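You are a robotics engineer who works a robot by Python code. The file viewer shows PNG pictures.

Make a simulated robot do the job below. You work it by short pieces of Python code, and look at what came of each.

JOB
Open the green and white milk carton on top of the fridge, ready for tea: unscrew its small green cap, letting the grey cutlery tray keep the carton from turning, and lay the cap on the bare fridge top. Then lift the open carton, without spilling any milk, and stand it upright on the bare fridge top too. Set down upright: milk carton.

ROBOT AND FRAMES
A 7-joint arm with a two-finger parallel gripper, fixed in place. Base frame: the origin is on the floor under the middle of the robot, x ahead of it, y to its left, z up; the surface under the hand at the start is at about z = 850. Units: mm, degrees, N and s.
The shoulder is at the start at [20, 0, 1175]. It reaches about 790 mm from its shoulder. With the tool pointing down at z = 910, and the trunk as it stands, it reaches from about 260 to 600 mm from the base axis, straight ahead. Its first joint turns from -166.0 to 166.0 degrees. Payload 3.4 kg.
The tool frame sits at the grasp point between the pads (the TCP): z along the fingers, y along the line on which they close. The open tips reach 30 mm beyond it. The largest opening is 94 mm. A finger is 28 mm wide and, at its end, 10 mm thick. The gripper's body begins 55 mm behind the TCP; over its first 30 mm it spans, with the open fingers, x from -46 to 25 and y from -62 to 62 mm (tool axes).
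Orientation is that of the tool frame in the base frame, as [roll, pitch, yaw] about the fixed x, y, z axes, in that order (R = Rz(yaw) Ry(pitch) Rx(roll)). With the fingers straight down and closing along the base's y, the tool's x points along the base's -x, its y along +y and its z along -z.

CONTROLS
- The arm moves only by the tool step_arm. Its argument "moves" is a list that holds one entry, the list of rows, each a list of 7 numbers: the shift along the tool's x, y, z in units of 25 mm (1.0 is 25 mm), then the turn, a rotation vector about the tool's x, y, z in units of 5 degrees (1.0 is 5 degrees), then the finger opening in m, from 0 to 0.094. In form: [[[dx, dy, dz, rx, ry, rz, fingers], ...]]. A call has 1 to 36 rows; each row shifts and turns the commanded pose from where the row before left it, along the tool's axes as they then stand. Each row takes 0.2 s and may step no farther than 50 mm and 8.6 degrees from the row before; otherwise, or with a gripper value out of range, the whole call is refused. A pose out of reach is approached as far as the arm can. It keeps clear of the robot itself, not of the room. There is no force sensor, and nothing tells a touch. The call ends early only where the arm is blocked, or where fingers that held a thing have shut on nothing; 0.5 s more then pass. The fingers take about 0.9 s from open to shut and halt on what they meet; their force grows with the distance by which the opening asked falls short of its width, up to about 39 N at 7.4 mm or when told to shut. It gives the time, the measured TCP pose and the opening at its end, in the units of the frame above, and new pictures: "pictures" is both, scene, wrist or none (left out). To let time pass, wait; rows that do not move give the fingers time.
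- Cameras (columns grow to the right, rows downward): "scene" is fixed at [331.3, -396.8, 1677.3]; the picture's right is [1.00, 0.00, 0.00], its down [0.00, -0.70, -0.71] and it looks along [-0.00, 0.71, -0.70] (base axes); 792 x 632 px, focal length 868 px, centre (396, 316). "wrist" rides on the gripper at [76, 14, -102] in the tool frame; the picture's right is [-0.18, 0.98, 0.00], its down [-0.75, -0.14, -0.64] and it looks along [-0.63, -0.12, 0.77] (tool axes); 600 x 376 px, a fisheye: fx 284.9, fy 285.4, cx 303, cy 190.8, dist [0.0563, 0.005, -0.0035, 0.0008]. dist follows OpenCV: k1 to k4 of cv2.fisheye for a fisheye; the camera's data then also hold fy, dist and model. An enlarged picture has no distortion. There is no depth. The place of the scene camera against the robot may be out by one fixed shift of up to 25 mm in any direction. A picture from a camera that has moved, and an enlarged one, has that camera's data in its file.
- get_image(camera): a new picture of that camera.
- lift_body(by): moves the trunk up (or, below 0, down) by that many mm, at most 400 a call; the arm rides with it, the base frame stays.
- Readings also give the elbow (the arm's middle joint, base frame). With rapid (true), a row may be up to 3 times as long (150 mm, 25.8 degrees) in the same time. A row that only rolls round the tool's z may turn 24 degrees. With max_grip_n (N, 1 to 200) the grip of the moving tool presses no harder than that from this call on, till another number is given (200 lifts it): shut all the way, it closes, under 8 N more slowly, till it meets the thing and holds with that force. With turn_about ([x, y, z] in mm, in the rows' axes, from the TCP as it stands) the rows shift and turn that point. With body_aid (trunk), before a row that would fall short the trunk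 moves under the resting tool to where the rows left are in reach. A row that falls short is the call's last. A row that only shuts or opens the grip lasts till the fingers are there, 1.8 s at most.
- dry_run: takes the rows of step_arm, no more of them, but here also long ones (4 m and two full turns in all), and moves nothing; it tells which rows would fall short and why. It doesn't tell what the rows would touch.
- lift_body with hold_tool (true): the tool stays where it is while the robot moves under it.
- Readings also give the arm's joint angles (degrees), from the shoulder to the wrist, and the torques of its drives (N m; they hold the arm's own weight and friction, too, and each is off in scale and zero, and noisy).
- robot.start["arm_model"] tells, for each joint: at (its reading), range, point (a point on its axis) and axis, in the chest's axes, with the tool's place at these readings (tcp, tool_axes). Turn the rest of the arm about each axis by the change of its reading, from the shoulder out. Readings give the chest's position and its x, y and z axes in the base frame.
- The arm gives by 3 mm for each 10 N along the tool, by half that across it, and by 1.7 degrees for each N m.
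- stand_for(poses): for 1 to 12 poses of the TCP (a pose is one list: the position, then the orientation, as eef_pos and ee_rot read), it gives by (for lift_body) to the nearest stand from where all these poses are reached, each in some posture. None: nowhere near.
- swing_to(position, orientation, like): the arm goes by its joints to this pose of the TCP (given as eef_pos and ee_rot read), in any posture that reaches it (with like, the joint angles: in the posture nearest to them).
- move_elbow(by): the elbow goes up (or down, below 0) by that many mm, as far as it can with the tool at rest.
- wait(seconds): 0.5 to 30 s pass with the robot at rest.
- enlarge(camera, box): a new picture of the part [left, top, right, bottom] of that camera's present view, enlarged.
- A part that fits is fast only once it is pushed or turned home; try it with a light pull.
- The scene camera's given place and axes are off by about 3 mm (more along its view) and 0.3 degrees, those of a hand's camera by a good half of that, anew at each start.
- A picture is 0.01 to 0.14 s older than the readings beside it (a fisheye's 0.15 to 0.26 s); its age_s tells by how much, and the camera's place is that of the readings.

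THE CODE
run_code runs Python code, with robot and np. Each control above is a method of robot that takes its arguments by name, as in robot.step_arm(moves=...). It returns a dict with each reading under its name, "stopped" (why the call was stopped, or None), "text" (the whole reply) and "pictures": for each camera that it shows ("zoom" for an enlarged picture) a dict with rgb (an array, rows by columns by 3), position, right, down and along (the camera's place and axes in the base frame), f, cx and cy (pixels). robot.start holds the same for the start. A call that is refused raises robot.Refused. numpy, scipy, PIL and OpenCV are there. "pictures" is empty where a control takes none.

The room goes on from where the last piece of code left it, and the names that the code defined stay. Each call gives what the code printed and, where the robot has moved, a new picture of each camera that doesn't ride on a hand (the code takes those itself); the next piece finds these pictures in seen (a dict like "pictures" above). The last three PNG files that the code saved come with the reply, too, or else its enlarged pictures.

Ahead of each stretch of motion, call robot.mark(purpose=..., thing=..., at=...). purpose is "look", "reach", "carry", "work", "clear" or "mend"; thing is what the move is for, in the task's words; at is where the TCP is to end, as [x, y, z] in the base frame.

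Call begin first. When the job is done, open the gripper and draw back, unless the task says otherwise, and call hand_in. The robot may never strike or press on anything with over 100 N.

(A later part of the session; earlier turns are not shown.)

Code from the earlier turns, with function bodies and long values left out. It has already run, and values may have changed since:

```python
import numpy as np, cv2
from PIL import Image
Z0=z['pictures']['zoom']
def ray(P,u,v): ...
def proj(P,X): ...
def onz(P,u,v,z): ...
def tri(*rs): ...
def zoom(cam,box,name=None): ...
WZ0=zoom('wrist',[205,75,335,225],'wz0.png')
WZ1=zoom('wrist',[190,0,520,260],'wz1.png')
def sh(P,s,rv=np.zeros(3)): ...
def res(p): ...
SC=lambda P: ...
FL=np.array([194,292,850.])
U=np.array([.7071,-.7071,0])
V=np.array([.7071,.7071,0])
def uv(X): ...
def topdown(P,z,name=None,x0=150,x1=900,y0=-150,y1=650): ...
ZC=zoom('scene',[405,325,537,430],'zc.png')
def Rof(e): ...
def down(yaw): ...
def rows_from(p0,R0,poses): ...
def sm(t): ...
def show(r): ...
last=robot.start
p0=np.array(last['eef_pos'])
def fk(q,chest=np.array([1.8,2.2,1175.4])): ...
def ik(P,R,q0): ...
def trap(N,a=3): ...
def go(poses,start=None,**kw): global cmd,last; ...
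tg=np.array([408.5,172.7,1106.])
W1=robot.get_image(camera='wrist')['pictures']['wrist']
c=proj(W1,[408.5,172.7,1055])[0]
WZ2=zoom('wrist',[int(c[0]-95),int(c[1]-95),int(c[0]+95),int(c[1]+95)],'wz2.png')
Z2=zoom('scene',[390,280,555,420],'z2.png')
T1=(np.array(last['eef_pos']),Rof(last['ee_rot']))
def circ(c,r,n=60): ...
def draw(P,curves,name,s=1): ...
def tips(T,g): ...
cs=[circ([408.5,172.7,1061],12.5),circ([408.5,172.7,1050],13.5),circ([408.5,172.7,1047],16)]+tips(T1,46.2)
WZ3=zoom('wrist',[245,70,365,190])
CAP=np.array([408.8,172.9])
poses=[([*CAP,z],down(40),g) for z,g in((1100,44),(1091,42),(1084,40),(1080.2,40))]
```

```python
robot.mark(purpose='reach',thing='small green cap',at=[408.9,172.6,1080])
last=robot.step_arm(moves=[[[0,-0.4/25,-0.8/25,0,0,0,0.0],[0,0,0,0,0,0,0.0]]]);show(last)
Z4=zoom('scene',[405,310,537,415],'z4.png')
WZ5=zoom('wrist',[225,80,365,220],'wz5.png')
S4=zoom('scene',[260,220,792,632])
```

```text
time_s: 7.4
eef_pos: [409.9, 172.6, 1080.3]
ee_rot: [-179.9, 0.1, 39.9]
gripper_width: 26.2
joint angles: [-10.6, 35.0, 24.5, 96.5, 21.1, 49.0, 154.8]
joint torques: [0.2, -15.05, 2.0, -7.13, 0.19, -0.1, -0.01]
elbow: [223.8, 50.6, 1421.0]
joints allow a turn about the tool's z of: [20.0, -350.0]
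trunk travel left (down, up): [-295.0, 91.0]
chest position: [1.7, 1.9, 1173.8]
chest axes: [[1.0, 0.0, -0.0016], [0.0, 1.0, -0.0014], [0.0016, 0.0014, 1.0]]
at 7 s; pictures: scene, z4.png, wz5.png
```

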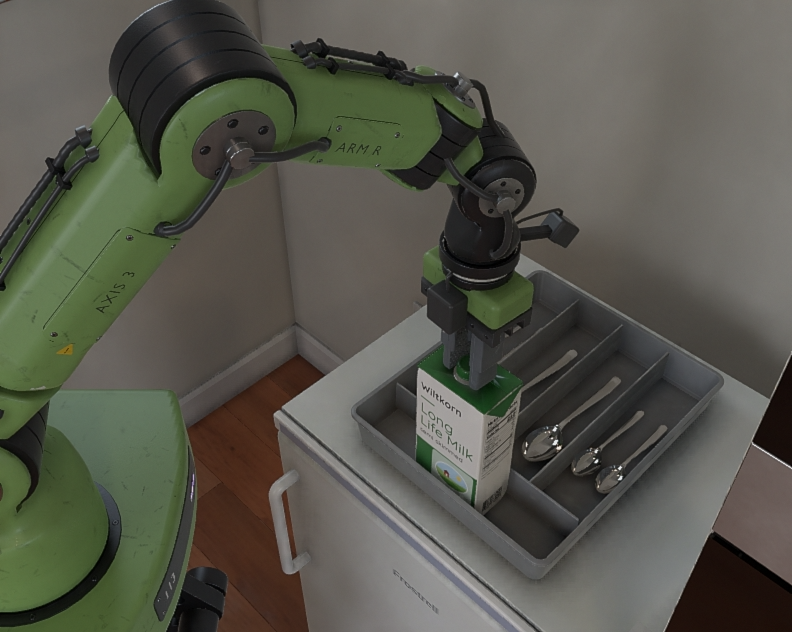

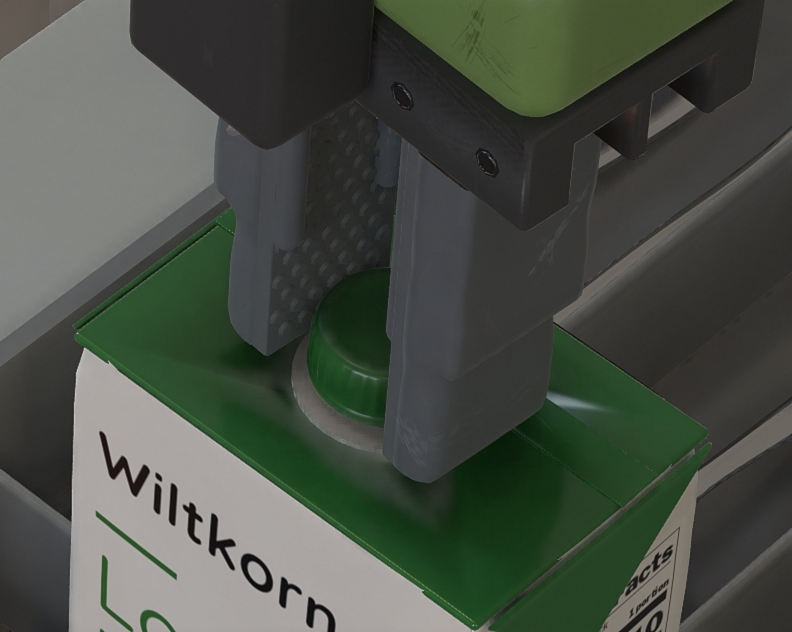

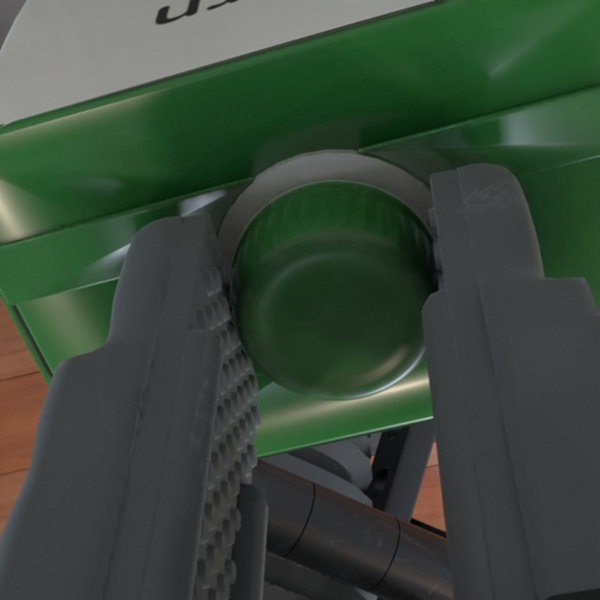

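```python
robot.mark(purpose='work',thing='small green cap',at=[409,172.6,1083])
def turn(angs,pitch=3.0):
    global last
    last=robot.step_arm(moves=[[[0,0,-pitch*a/360/25,0,0,-a/5,0.0] for a in angs]]);show(last)
turn([4,6,8,8.4,8.4,8.4,8.4,8.4])
Z5=zoom('scene',[405,310,537,415],'z5.png')
WZ6=zoom('wrist',[225,80,365,220],'wz6.png')
S5=zoom('scene',[260,220,792,632],'s5.png')
```

```text
time_s: 9.6
eef_pos: [408.3, 173.0, 1080.7]
ee_rot: [-179.8, 0.4, 100.0]
gripper_width: 26.2
joint angles: [-16.2, 33.7, 14.5, 96.8, 12.9, 49.8, 98.4]
joint torques: [-0.47, -14.21, 2.09, -7.47, -0.35, 0.06, -0.04]
elbow: [216.4, 65.4, 1424.4]
joints allow a turn about the tool's z of: [80.0, -290.0]
trunk travel left (down, up): [-295.0, 91.0]
chest position: [2.0, 1.5, 1173.8]
chest axes: [[1.0, 0.0, -0.0018], [0.0, 1.0, -0.0011], [0.0018, 0.0011, 1.0]]
at 10 s; pictures: scene, z5.png, wz6.png, s5.png
```

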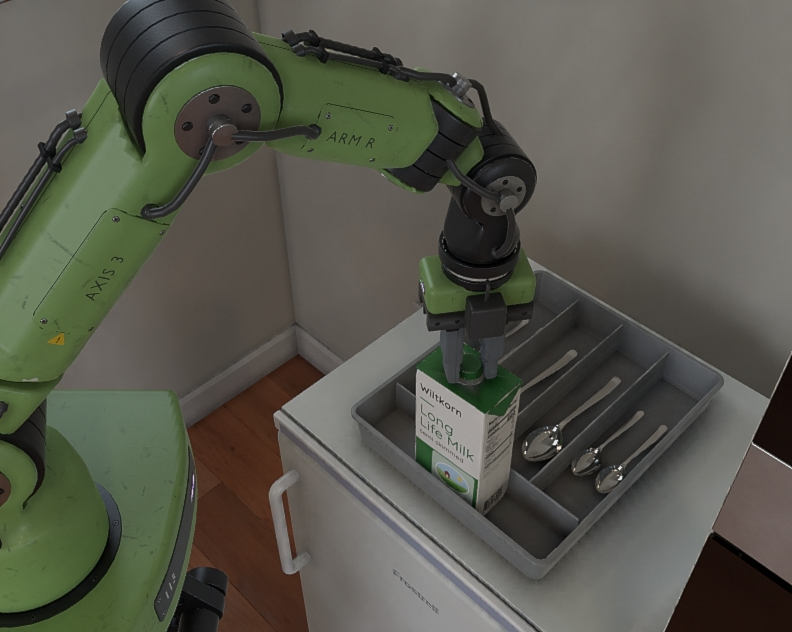

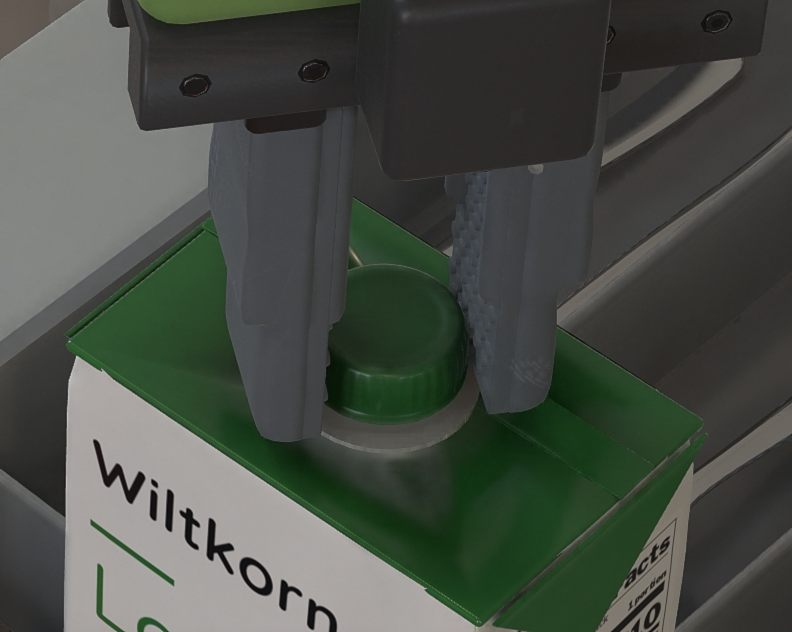

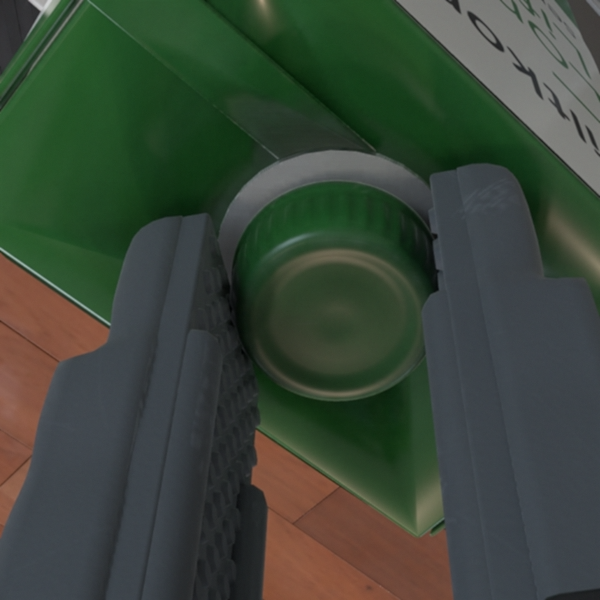

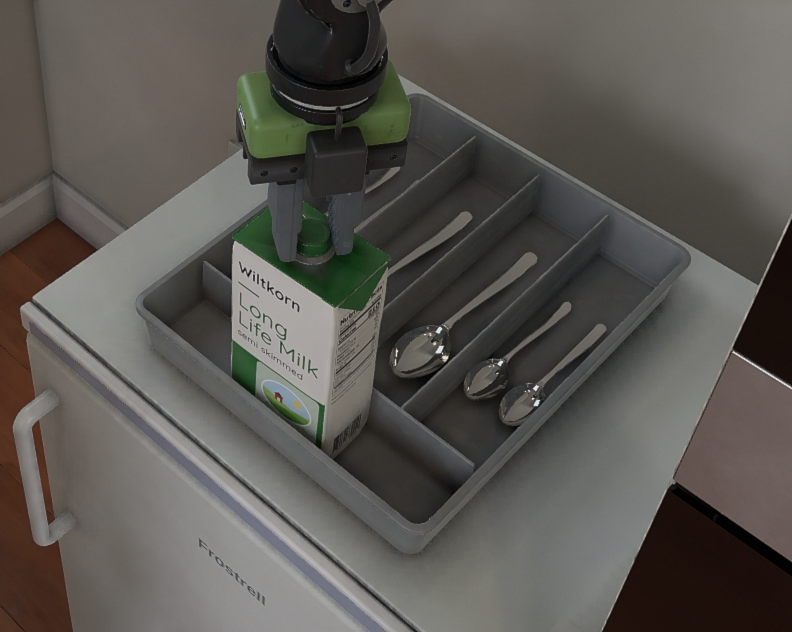

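```python
robot.mark(purpose='work',thing='small green cap',at=[409,172.6,1083])
turn([8,14]+[18]*13+[14,8])
Z6=zoom('scene',[405,310,537,415],'z6.png')
WZ7=zoom('wrist',[225,80,365,220],'wz7.png')
```

```text
time_s: 13.3
eef_pos: [407.2, 172.1, 1084.2]
ee_rot: [-179.9, -0.1, 18.0]
gripper_width: 26.2
joint angles: [-41.1, 36.1, -33.2, 96.0, -29.5, 48.5, -161.7]
joint torques: [0.53, -12.89, -1.86, -6.7, 0.14, 0.2, 0.01]
elbow: [191.4, 125.5, 1418.0]
joints allow a turn about the tool's z of: [360.0, -20.0]
trunk travel left (down, up): [-295.0, 91.0]
chest position: [1.5, 1.9, 1173.6]
chest axes: [[1.0, 0.0, -0.0014], [0.0, 1.0, -0.0015], [0.0014, 0.0015, 1.0]]
at 13 s; pictures: scene, z6.png, wz7.png
```

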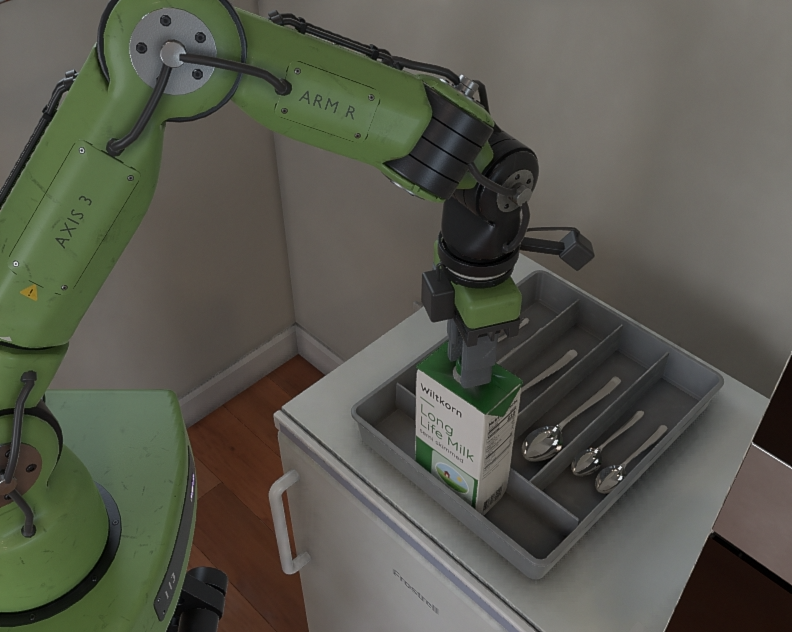

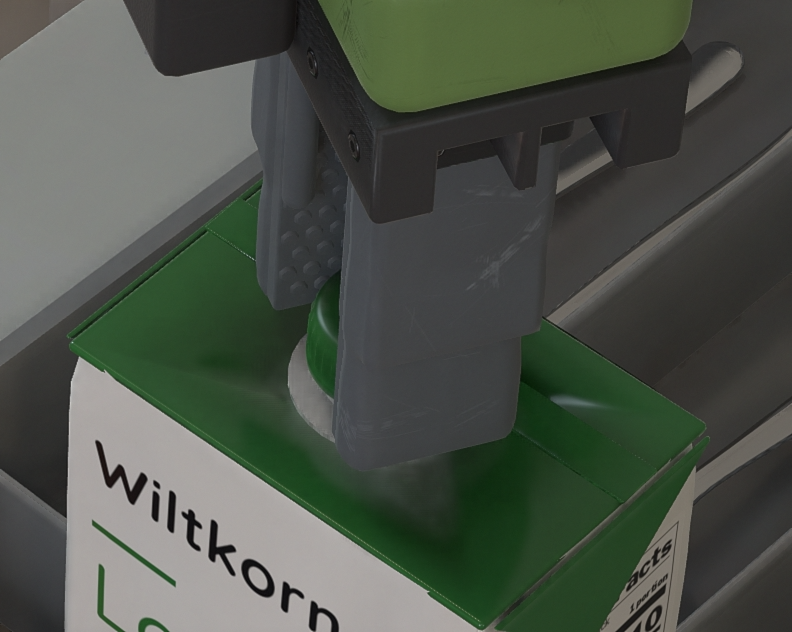

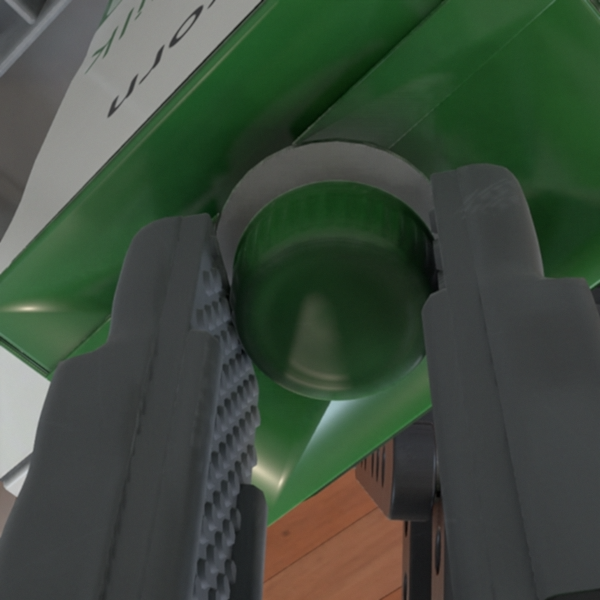

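```python
robot.mark(purpose='work',thing='small green cap',at=[408,172.3,1090])
last=robot.step_arm(moves=[[[0,0,-2/25,0,0,0,0.0]]*3]);show(last)
Z7=zoom('scene',[405,310,537,415],'z7.png')
WZ8=zoom('wrist',[225,80,365,220],'wz8.png')
```

```text
time_s: 14.2
eef_pos: [408.3, 171.1, 1090.0]
ee_rot: [-179.8, -0.1, 17.9]
gripper_width: 26.2
joint angles: [-41.0, 35.5, -33.1, 95.4, -29.7, 49.7, -161.3]
joint torques: [0.08, -14.01, -0.99, -6.97, -0.08, 0.16, 0.1]
elbow: [191.0, 123.6, 1420.4]
joints allow a turn about the tool's z of: [360.0, -20.0]
trunk travel left (down, up): [-295.0, 91.0]
chest position: [1.6, 1.9, 1173.5]
chest axes: [[1.0, 0.0, -0.0015], [0.0, 1.0, -0.0014], [0.0015, 0.0014, 1.0]]
at 14 s; pictures: scene, z7.png, wz8.png
```

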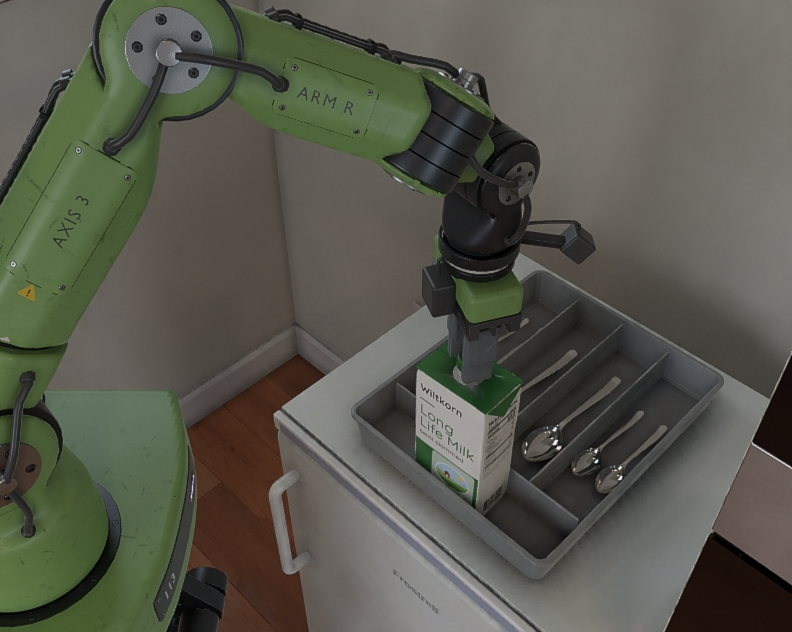

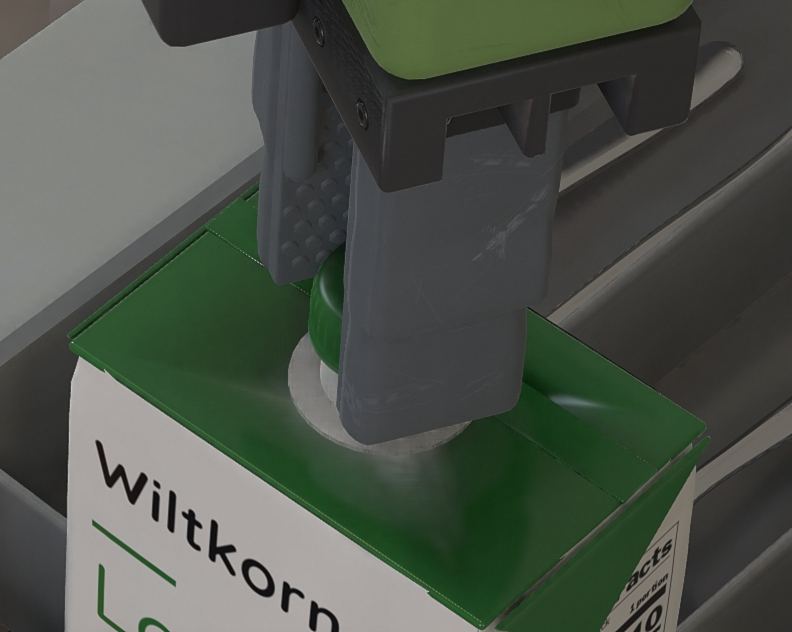

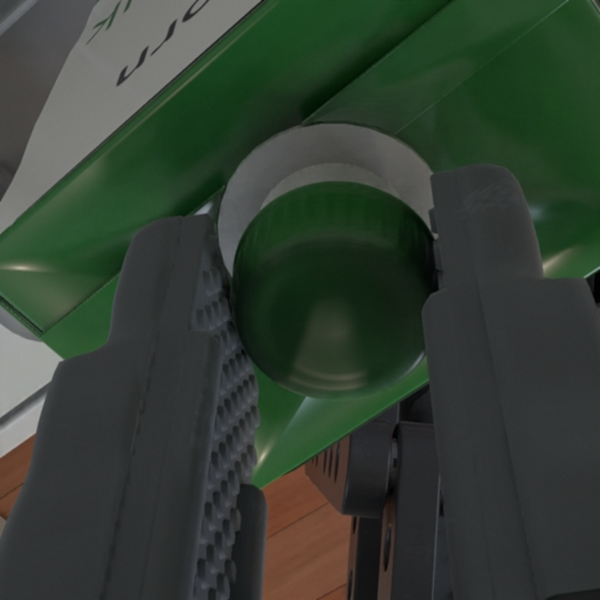

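```python
from scipy.interpolate import BSpline
def XY(u,v,z):return np.r_[(FL+u*U+v*V)[:2],z]
def bpath(ctrl,ts,k=3):
    ctrl=np.array(ctrl,float);n=len(ctrl);k=min(k,n-1)
    kn=np.r_[[0]*k,np.linspace(0,1,n-k+1),[1]*k];C=BSpline(kn,ctrl,k)(np.linspace(0,1,1000))
    s=np.r_[0,np.cumsum(np.linalg.norm(np.diff(C[:,:3],axis=0),axis=1))]
    return np.array([[np.interp(t*s[-1],s,C[:,j]) for j in range(C.shape[1])] for t in ts])
pc=np.array([408.5,172.0,1089.6]);print(uv(pc))
ts=trap(19,4)
path=bpath([pc,pc+[0,0,22],pc+[0,0,32],XY(150,60,1125),XY(60,50,1070),XY(48,48,980),XY(48,48,897)],ts)
poses=[(P,down(18-60*sm(min(1,t*1.25))),0) for P,t in zip(path,ts)]
print(np.array([uv(P) for P in path]))
rows=np.array(rows_from(pc,down(18),poses));print(np.abs(rows).max(0))
d=robot.dry_run(moves=[rows.tolist()]);print(d['text'])
if 'every row' in d['text']:
    robot.mark(purpose='carry',thing='small green cap',at=list(XY(48,48,880)))
    go(poses,start=(pc,down(18)))
    W2=robot.get_image(camera='wrist')['pictures']['wrist']
    Image.fromarray(W2['rgb']).resize((1200,752)).save('w2.png')
    Z8=zoom('scene',[262,335,394,440],'z8.png')
    Z9=zoom('scene',[405,325,537,430],'z9.png')
```

```text
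[ 236.52   66.82 1089.6 ]
[[ 236.51   66.82 1095.46]
 [ 235.9    66.77 1107.14]
 [ 224.84   65.9  1119.01]
 [ 201.71   64.05 1121.86]
 [ 178.41   62.1  1120.94]
 [ 155.45   60.04 1116.9 ]
 [ 133.33   57.89 1109.57]
 [ 112.67   55.75 1098.82]
 [  94.18   53.73 1084.63]
 [  78.74   51.97 1067.17]
 [  67.05   50.56 1046.96]
 [  59.17   49.56 1024.96]
 [  54.19   48.9  1002.09]
 [  51.16   48.47  978.88]
 [  49.38   48.21  955.53]
 [  48.43   48.07  932.13]
 [  48.1    48.02  914.57]
 [  48.01   48.    902.86]
 [  48.     48.    897.  ]]
[0.69 0.77 0.94 0.   0.   1.4  0.  ]
every row is in reach
time_s: 18.4
eef_pos: [261.6, 292.1, 897.3]
ee_rot: [-179.8, 0.1, -41.8]
gripper_width: 26.2
joint angles: [-59.3, 53.6, -14.9, 112.4, -12.4, 14.3, -84.7]
joint torques: [-0.02, -14.34, -0.15, -3.82, 0.1, 0.07, 0.1]
elbow: [169.9, 232.1, 1343.3]
joints allow a turn about the tool's z of: [260.0, -90.0]
trunk travel left (down, up): [-295.0, 91.0]
chest position: [0.0, 1.5, 1174.0]
chest axes: [[1.0, 0.0, -0.0012], [0.0, 1.0, -0.0021], [0.0012, 0.0021, 1.0]]
at 18 s; pictures: scene, w2.png, z8.png, z9.png
```

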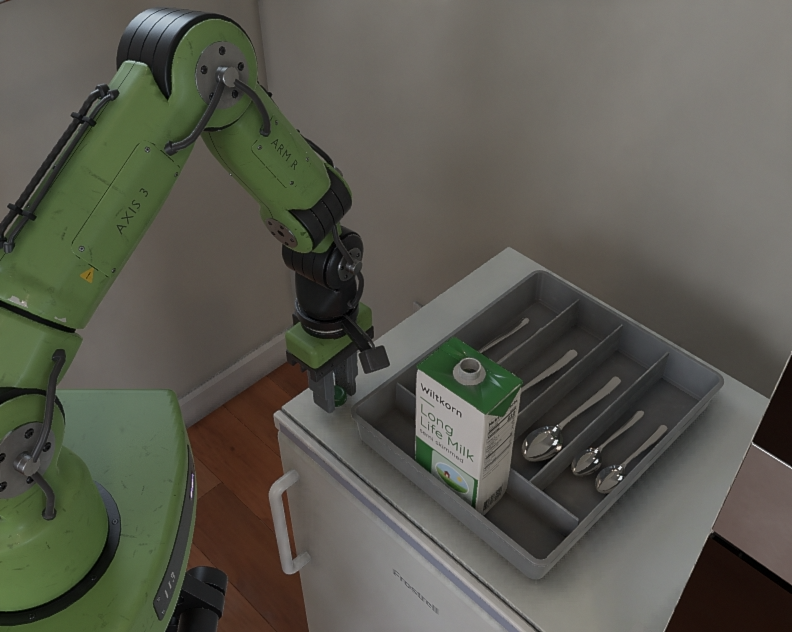

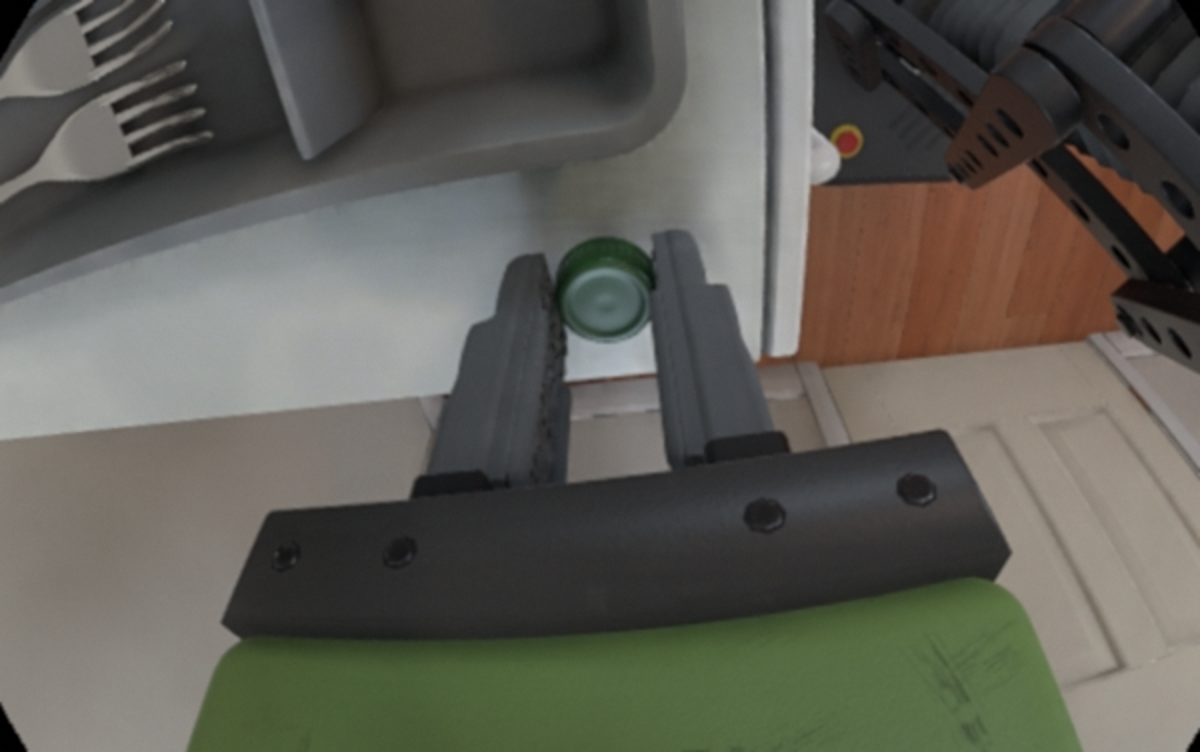

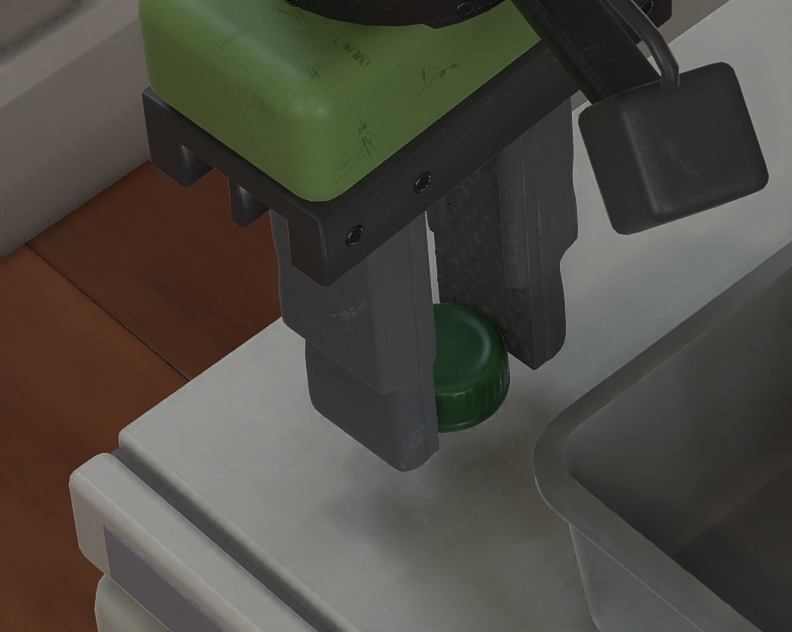

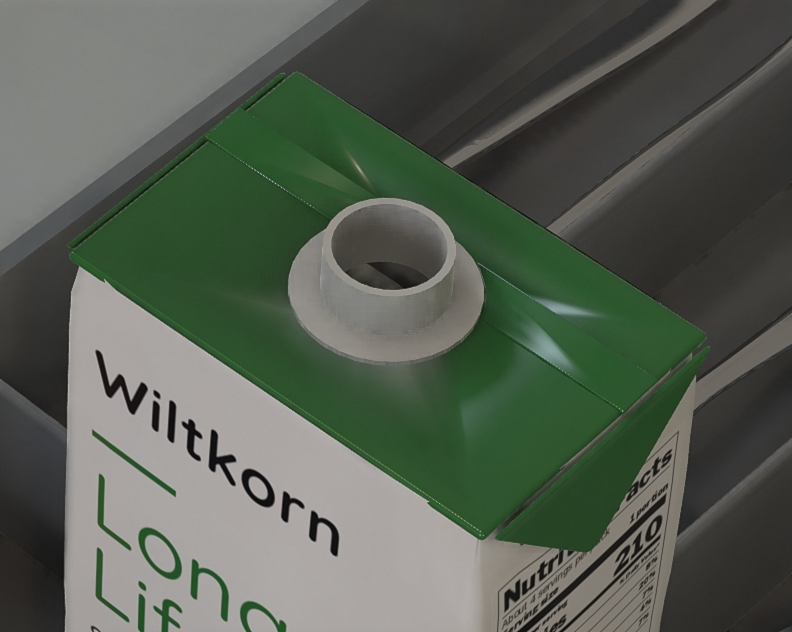

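```python
WZ9=zoom('wrist',[330,120,430,220],'wz9.png')
print(tri(ray(SC(Z8),120,434),ray(W2,379.5,180)))
print(tri(ray(WZ1,224,73),ray(W2,379.5,180),ray(W1,166,143.5)))
print(tri(ray(SC(Z0),148,190),ray(W2,153.5,79)))
T2=(np.array(last['eef_pos']),Rof(last['ee_rot']))
draw(SC(Z8),tips(T2,26.2)+[circ(T2[0]+[0,0,-30],13.5),circ(T2[0]+[0,0,-19],12.5)],'a.png')
for a in[(0,219),(100,209),(220,197),(300,189)]:print(uv(onz(W2,*a,850)))
for a in[(0,152),(100,119),(200,96),(280,83)]:print(uv(onz(W2,*a,900)))
```

```text
(array([194.73, 293.39, 847.13]), [np.float64(0.19083899717889305), np.float64(0.19083899717887554)])
(array([193.14, 292.64, 849.72]), [np.float64(0.7101051067096895), np.float64(2.969866869277809), np.float64(2.7593070630097745)])
(array([338.3 , 291.52, 895.36]), [np.float64(0.06972091334225337), np.float64(0.0697209133423925)])
[  1.27 415.57 850.  ]
[  0.98 231.84 850.  ]
[  0.95 115.38 850.  ]
[  1.03  57.02 850.  ]
[ 93.18 223.33 900.  ]
[ 93.05 132.82 900.  ]
[ 92.56  82.35 900.  ]
[ 92.34  51.2  900.  ]
at 18 s; pictures: wz9.png, a.png
```

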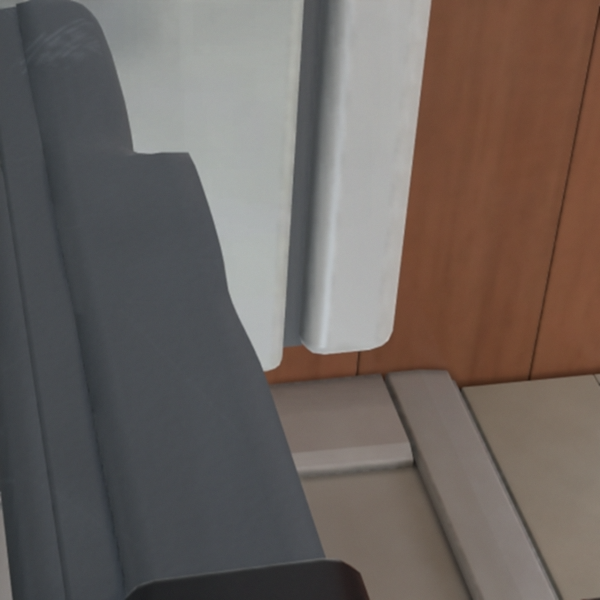

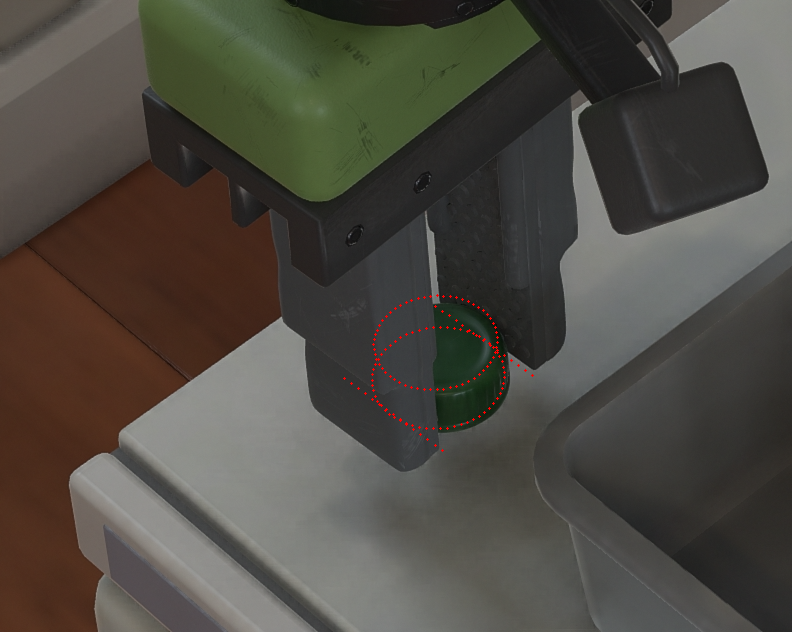

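```python
robot.mark(purpose='carry',thing='small green cap',at=list(XY(48,48,879.3)))
go([(XY(48,48,z),down(-42),0) for z in(891,885,881.5,879.3)],start=cmd)
Z10=zoom('scene',[262,345,394,450],'z10.png')
WZ10=zoom('wrist',[225,80,365,220],'wz10.png')
for n,a in {'A':(72,254),'B':(293,72),'C':(705,337),'D':(484,539)}.items():
    X=onz(SC(Z9),*a,1046.3);print(n,X,uv(X))
print(onz(SC(Z9),386.5,286,1047.5))
```

```text
time_s: 19.3
eef_pos: [261.5, 293.3, 882.1]
ee_rot: [-179.7, 0.0, -41.9]
gripper_width: 26.2
joint angles: [-59.0, 56.4, -14.5, 111.3, -12.4, 12.5, -84.5]
joint torques: [-0.81, -13.49, -0.31, -4.42, 0.03, -0.01, 0.04]
elbow: [175.6, 241.7, 1326.9]
joints allow a turn about the tool's z of: [260.0, -90.0]
trunk travel left (down, up): [-295.0, 91.0]
chest position: [-0.2, 1.2, 1174.1]
chest axes: [[1.0, 0.0, -0.0009], [0.0, 1.0, -0.0017], [0.0009, 0.0017, 1.0]]
A [ 357.69  180.66 1046.3 ] [ 194.47   37.02 1046.3 ]
B [ 395.92  222.53 1046.3 ] [ 191.9    93.65 1046.3 ]
C [ 460.12  162.8  1046.3 ] [ 279.53   96.81 1046.3 ]
D [ 421.34  120.78 1046.3 ] [ 281.82   39.68 1046.3 ]
[ 408.96  172.67 1047.5 ]
at 19 s; pictures: scene, z10.png, wz10.png
```

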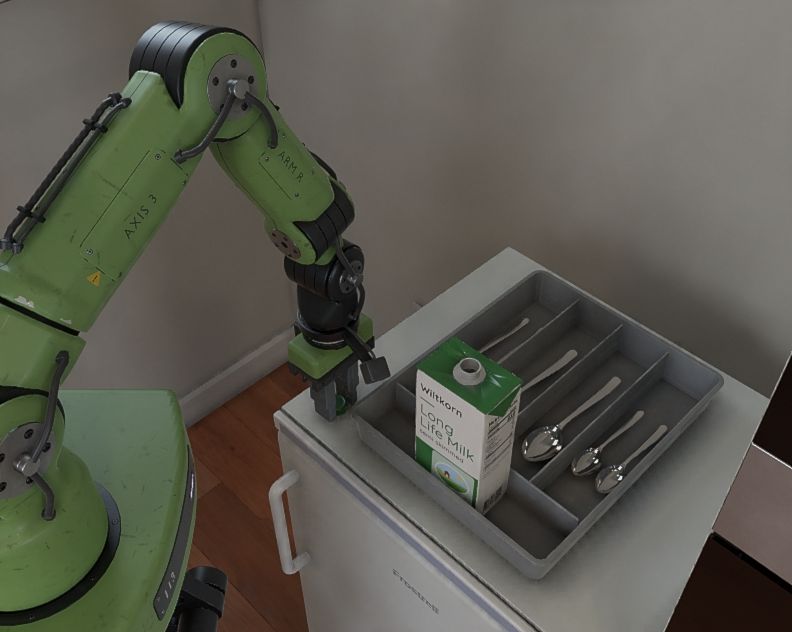

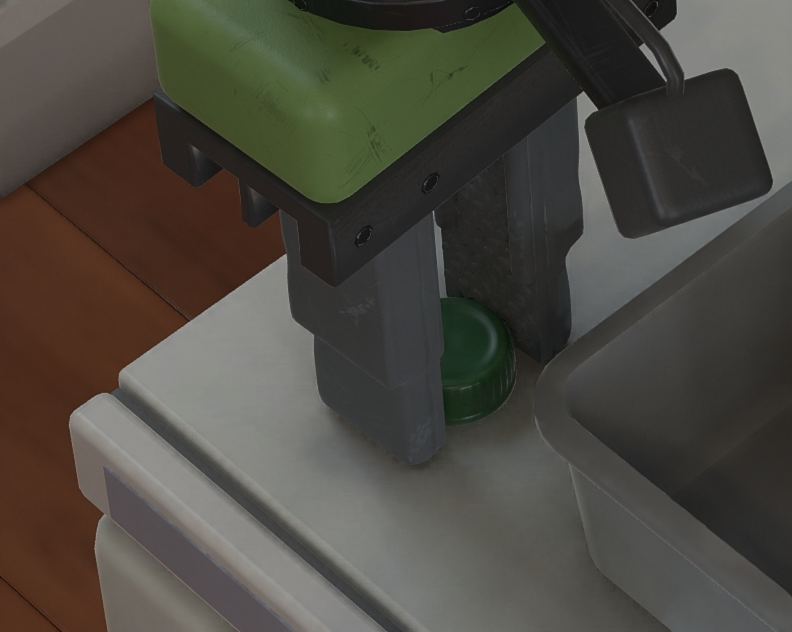

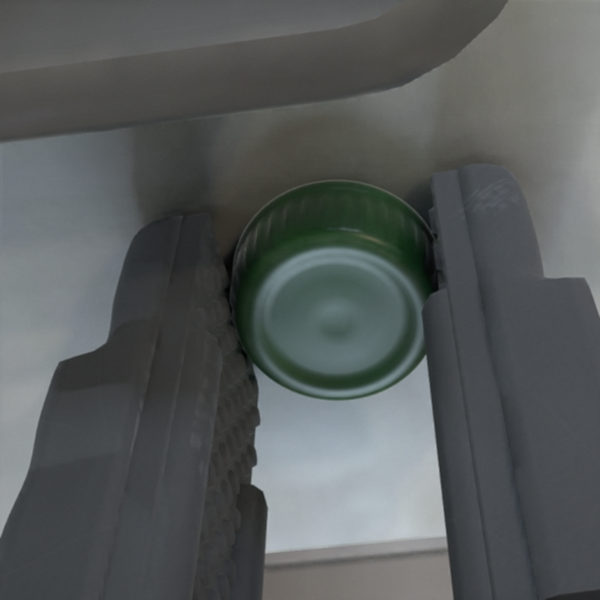

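```python
robot.mark(purpose='clear',thing='small green cap',at=list(XY(48,48,915)))
go([(XY(48,48,z),down(-42),g) for z,g in((882,44),(882,44),(882,44),(882,44),(888,44),(900,48),(915,60))],start=cmd)
Z11=zoom('scene',[262,345,394,450],'z11.png')
CC=np.array([408.8,171.9,1022.]);cu,cv_,_=uv(CC)
ts=trap(15,3)
path=bpath([cmd[0],XY(48,52,990),XY(62,cv_,1062),XY(150,cv_,1075),XY(cu,cv_,1062),CC],ts)
poses=[(P,down(-42-0.9*t),min(94,70+100*t)) for P,t in zip(path,ts)]
print(np.array([uv(P) for P in path]))
d=robot.dry_run(moves=[rows_from(*cmd,poses)]);print(d['text'])
```

```text
time_s: 21.3
eef_pos: [262.3, 292.5, 914.7]
ee_rot: [-179.9, 0.0, -41.9]
gripper_width: 60.0
joint angles: [-59.2, 50.9, -15.0, 112.9, -12.1, 16.6, -84.9]
joint torques: [0.34, -13.61, -0.45, -4.71, -0.07, 0.14, 0.0]
elbow: [164.3, 229.1, 1352.7]
joints allow a turn about the tool's z of: [260.0, -90.0]
trunk travel left (down, up): [-295.0, 91.0]
chest position: [-0.1, 1.5, 1174.0]
chest axes: [[1.0, 0.0, -0.0011], [0.0, 1.0, -0.002], [0.0011, 0.002, 1.0]]
[[  48.03   48.48  923.48]
 [  48.31   49.58  940.44]
 [  49.48   51.68  965.81]
 [  52.07   54.4   991.01]
 [  57.26   57.84 1015.71]
 [  67.41   61.81 1038.65]
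 [  85.2    65.03 1056.34]
 [ 108.64   66.51 1065.93]
 [ 133.85   66.92 1069.39]
 [ 159.33   66.96 1069.51]
 [ 184.71   66.96 1067.34]
 [ 209.31   66.96 1060.92]
 [ 229.58   66.96 1045.99]
 [ 236.09   66.96 1030.46]
 [ 236.81   66.96 1022.  ]]
every row is in reach
at 21 s; pictures: scene, z11.png
```

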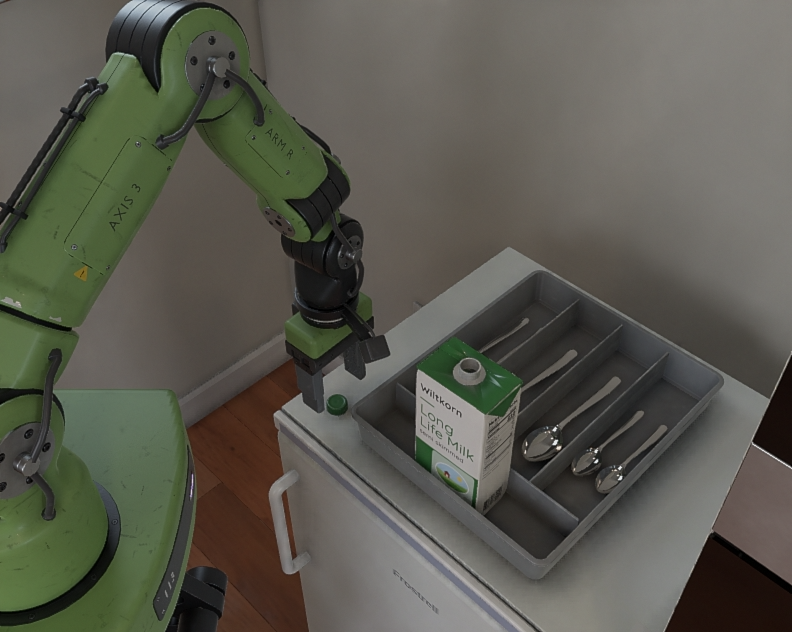

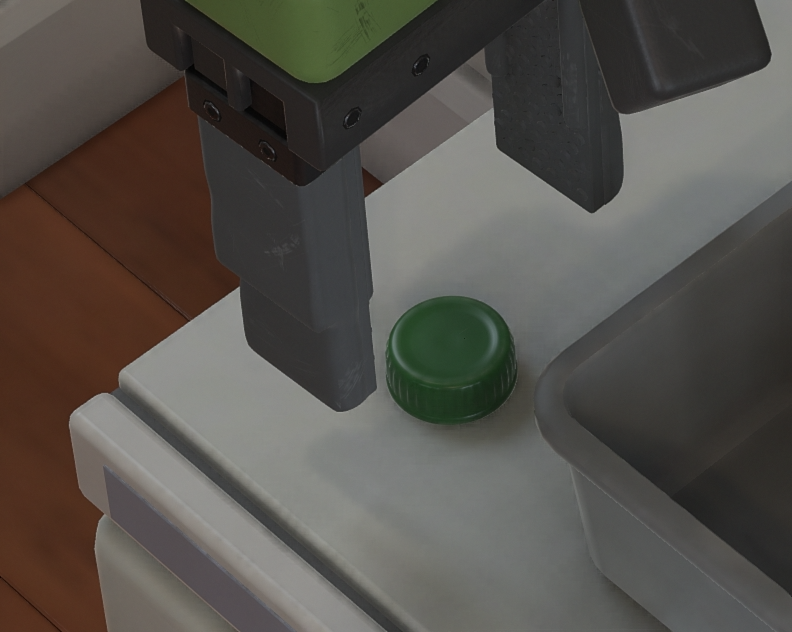

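```python
robot.mark(purpose='reach',thing='milk carton',at=list(CC))
go(poses,start=cmd)
T3=(np.array(last['eef_pos']),Rof(last['ee_rot']));tq0=np.array(last['joint torques'])
W3=robot.get_image(camera='wrist')['pictures']['wrist']
Image.fromarray(W3['rgb']).resize((1200,752)).save('w3.png')
Z12=zoom('scene',[350,310,620,525],'z12.png')
```

```text
time_s: 24.7
eef_pos: [407.3, 172.6, 1022.2]
ee_rot: [180.0, 0.1, -42.6]
gripper_width: 93.6
joint angles: [-38.2, 41.8, -26.6, 100.0, -22.7, 39.0, -104.7]
joint torques: [-0.53, -14.99, -1.6, -5.48, 0.13, 0.01, 0.05]
elbow: [216.3, 137.2, 1395.6]
joints allow a turn about the tool's z of: [290.0, -80.0]
trunk travel left (down, up): [-295.0, 91.0]
chest position: [1.3, 1.8, 1175.5]
chest axes: [[1.0, 0.0, -0.0016], [0.0, 1.0, -0.0015], [0.0016, 0.0015, 1.0]]
at 25 s; pictures: scene, w3.png, z12.png
```

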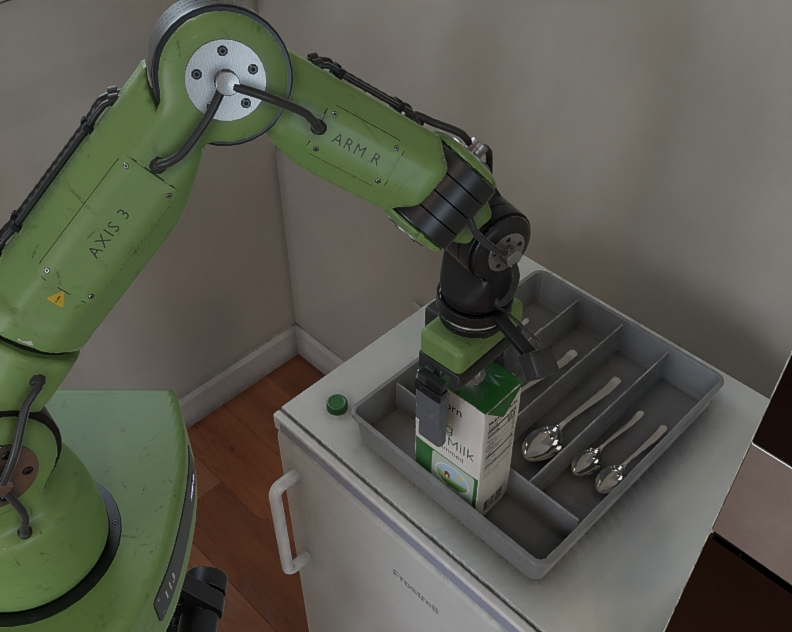

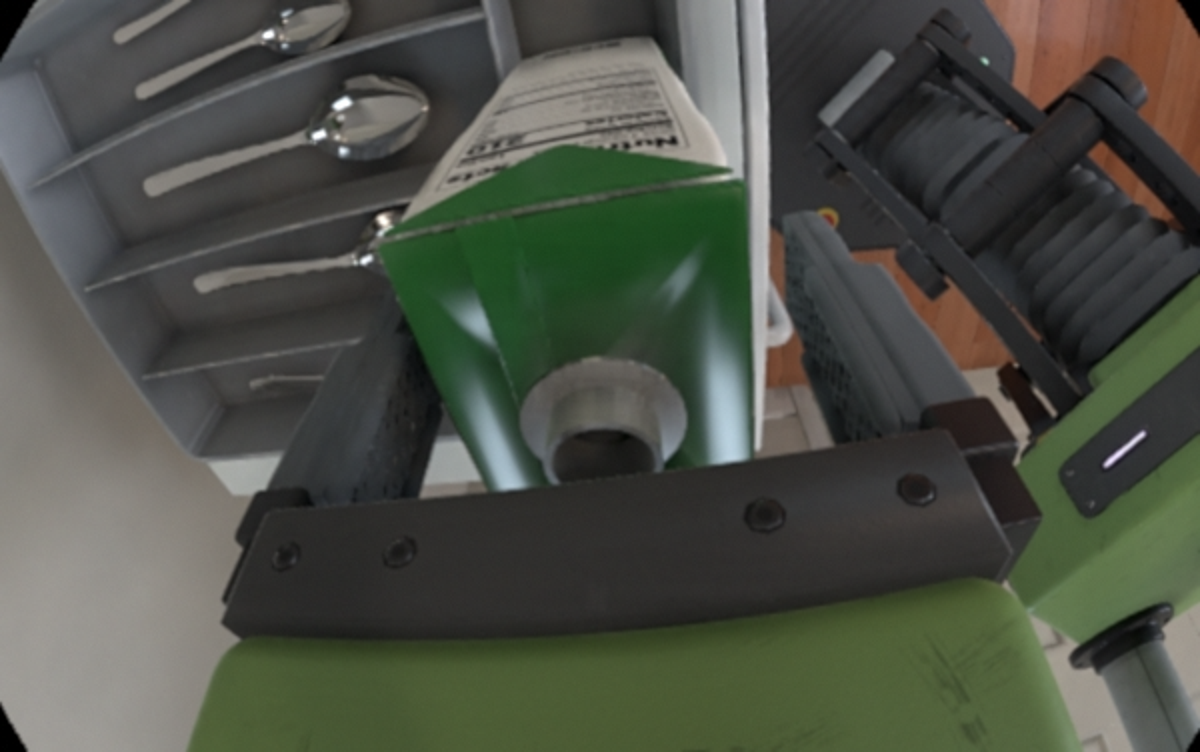

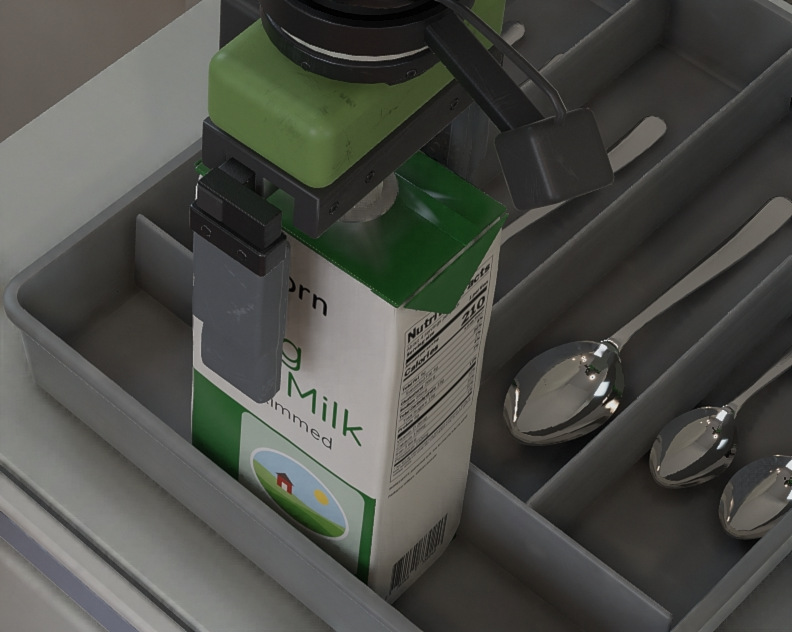

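```python
E=[T3[1].inv().apply(onz(W3,*a,1046.8)-T3[0]) for a in((190,121),(372.5,90.5))];print(E, T3[1].inv().apply(onz(W3,301.5,210,1048)-T3[0]))
dy=(E[0][1]+E[1][1])/2;print(dy)
if abs(dy)<2.5:
    robot.mark(purpose='reach',thing='milk carton',at=list(CC))
    last=robot.step_arm(moves=[[[0,0,0,0,0,0,0.0]]],max_grip_n=14);show(last)
    W4=robot.get_image(camera='wrist')['pictures']['wrist']
    Image.fromarray(W4['rgb']).resize((1200,752)).save('w4.png')
    WZ11=zoom('wrist',[180,50,390,260])
    Z13=zoom('scene',[350,310,620,525],'z13.png')
```

```text
[array([ 46.6 , -27.25, -24.68]), array([ 45.42,  27.47, -24.68])] [  5.04  -0.54 -25.81]
0.10914497793453748
time_s: 27.4
eef_pos: [407.5, 173.7, 1023.3]
ee_rot: [179.9, 0.0, -43.1]
gripper_width: 64.1
joint angles: [-38.2, 41.9, -26.5, 99.7, -22.6, 39.3, -104.3]
joint torques: [-0.09, -14.58, -1.47, -6.07, 0.13, -0.02, -0.04]
elbow: [216.3, 137.2, 1395.6]
joints allow a turn about the tool's z of: [290.0, -80.0]
trunk travel left (down, up): [-295.0, 91.0]
chest position: [1.1, 1.8, 1175.5]
chest axes: [[1.0, 0.0, -0.0014], [0.0, 1.0, -0.0015], [0.0014, 0.0015, 1.0]]
at 27 s; pictures: scene, w4.png, z13.png
```

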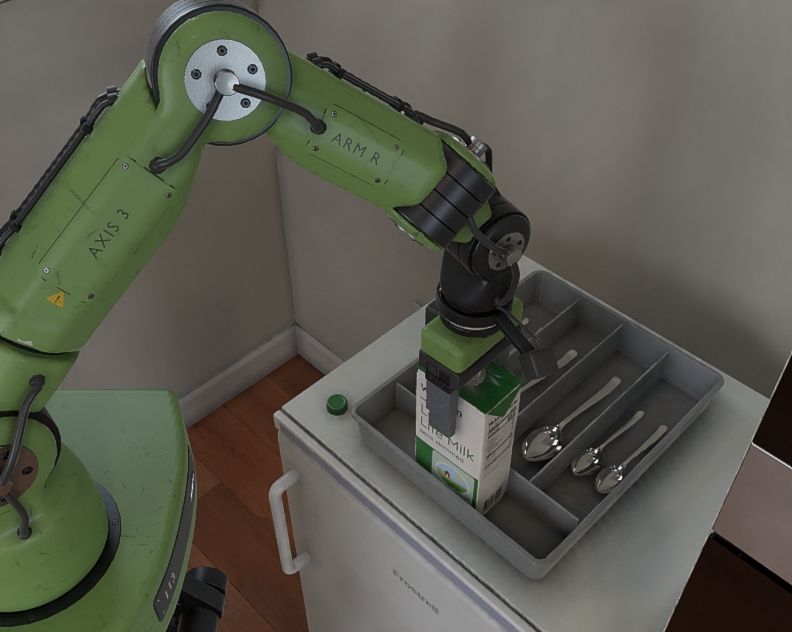

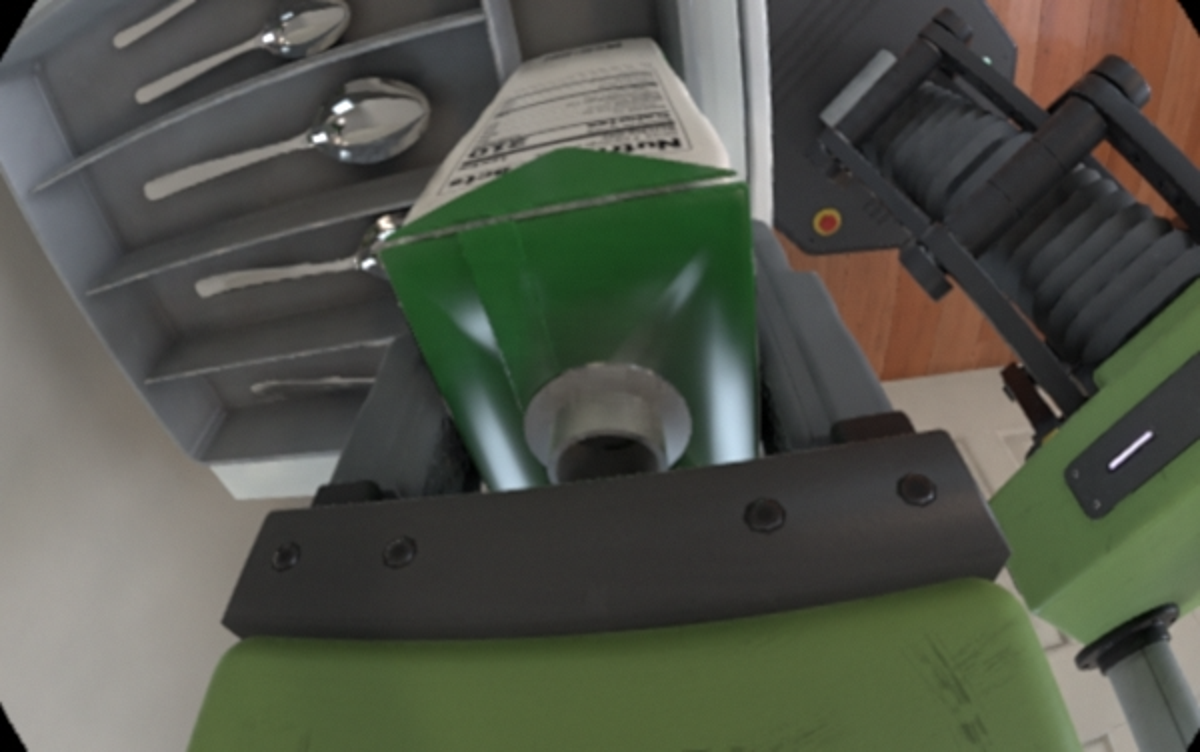

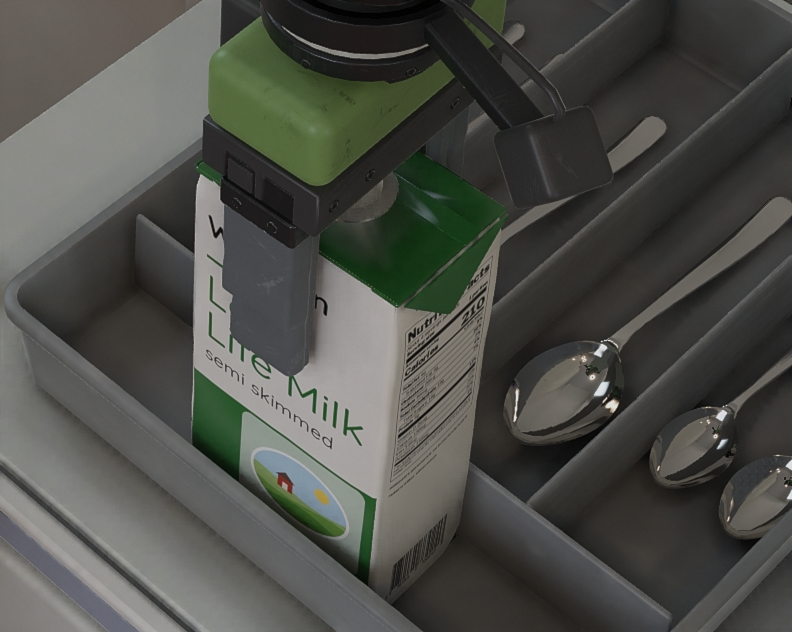

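```python
robot.mark(purpose='carry',thing='milk carton',at=list(XY(46,150,1021)))
go([(CC+[0,0,dz],down(y),0) for dz,y in((1.5,-43.6),(4,-44.3),(8,-44.8),(13,-44.8),(17,-44.8),(20,-44.8))],start=cmd)
W5=robot.get_image(camera='wrist')['pictures']['wrist']
Image.fromarray(W5['rgb']).resize((1200,752)).save('w5.png')
WZ12=zoom('wrist',[180,50,390,260])
Image.fromarray(np.hstack([WZ11['rgb'],WZ12['rgb']])).save('cmp.png')
Z14=zoom('scene',[350,310,620,525],'z14.png')
```

```text
time_s: 29.0
eef_pos: [408.7, 171.6, 1041.7]
ee_rot: [179.8, 0.0, -44.8]
gripper_width: 64.1
joint angles: [-38.1, 39.4, -26.5, 99.1, -22.5, 42.4, -102.7]
joint torques: [-0.66, -17.75, -1.35, -7.94, 0.04, 0.19, 0.05]
elbow: [207.8, 128.0, 1405.9]
joints allow a turn about the tool's z of: [290.0, -80.0]
trunk travel left (down, up): [-295.0, 91.0]
chest position: [1.8, 2.1, 1175.5]
chest axes: [[1.0, 0.0, -0.0021], [0.0, 1.0, -0.0017], [0.0021, 0.0017, 1.0]]
at 29 s; pictures: scene, w5.png, cmp.png, z14.png
```

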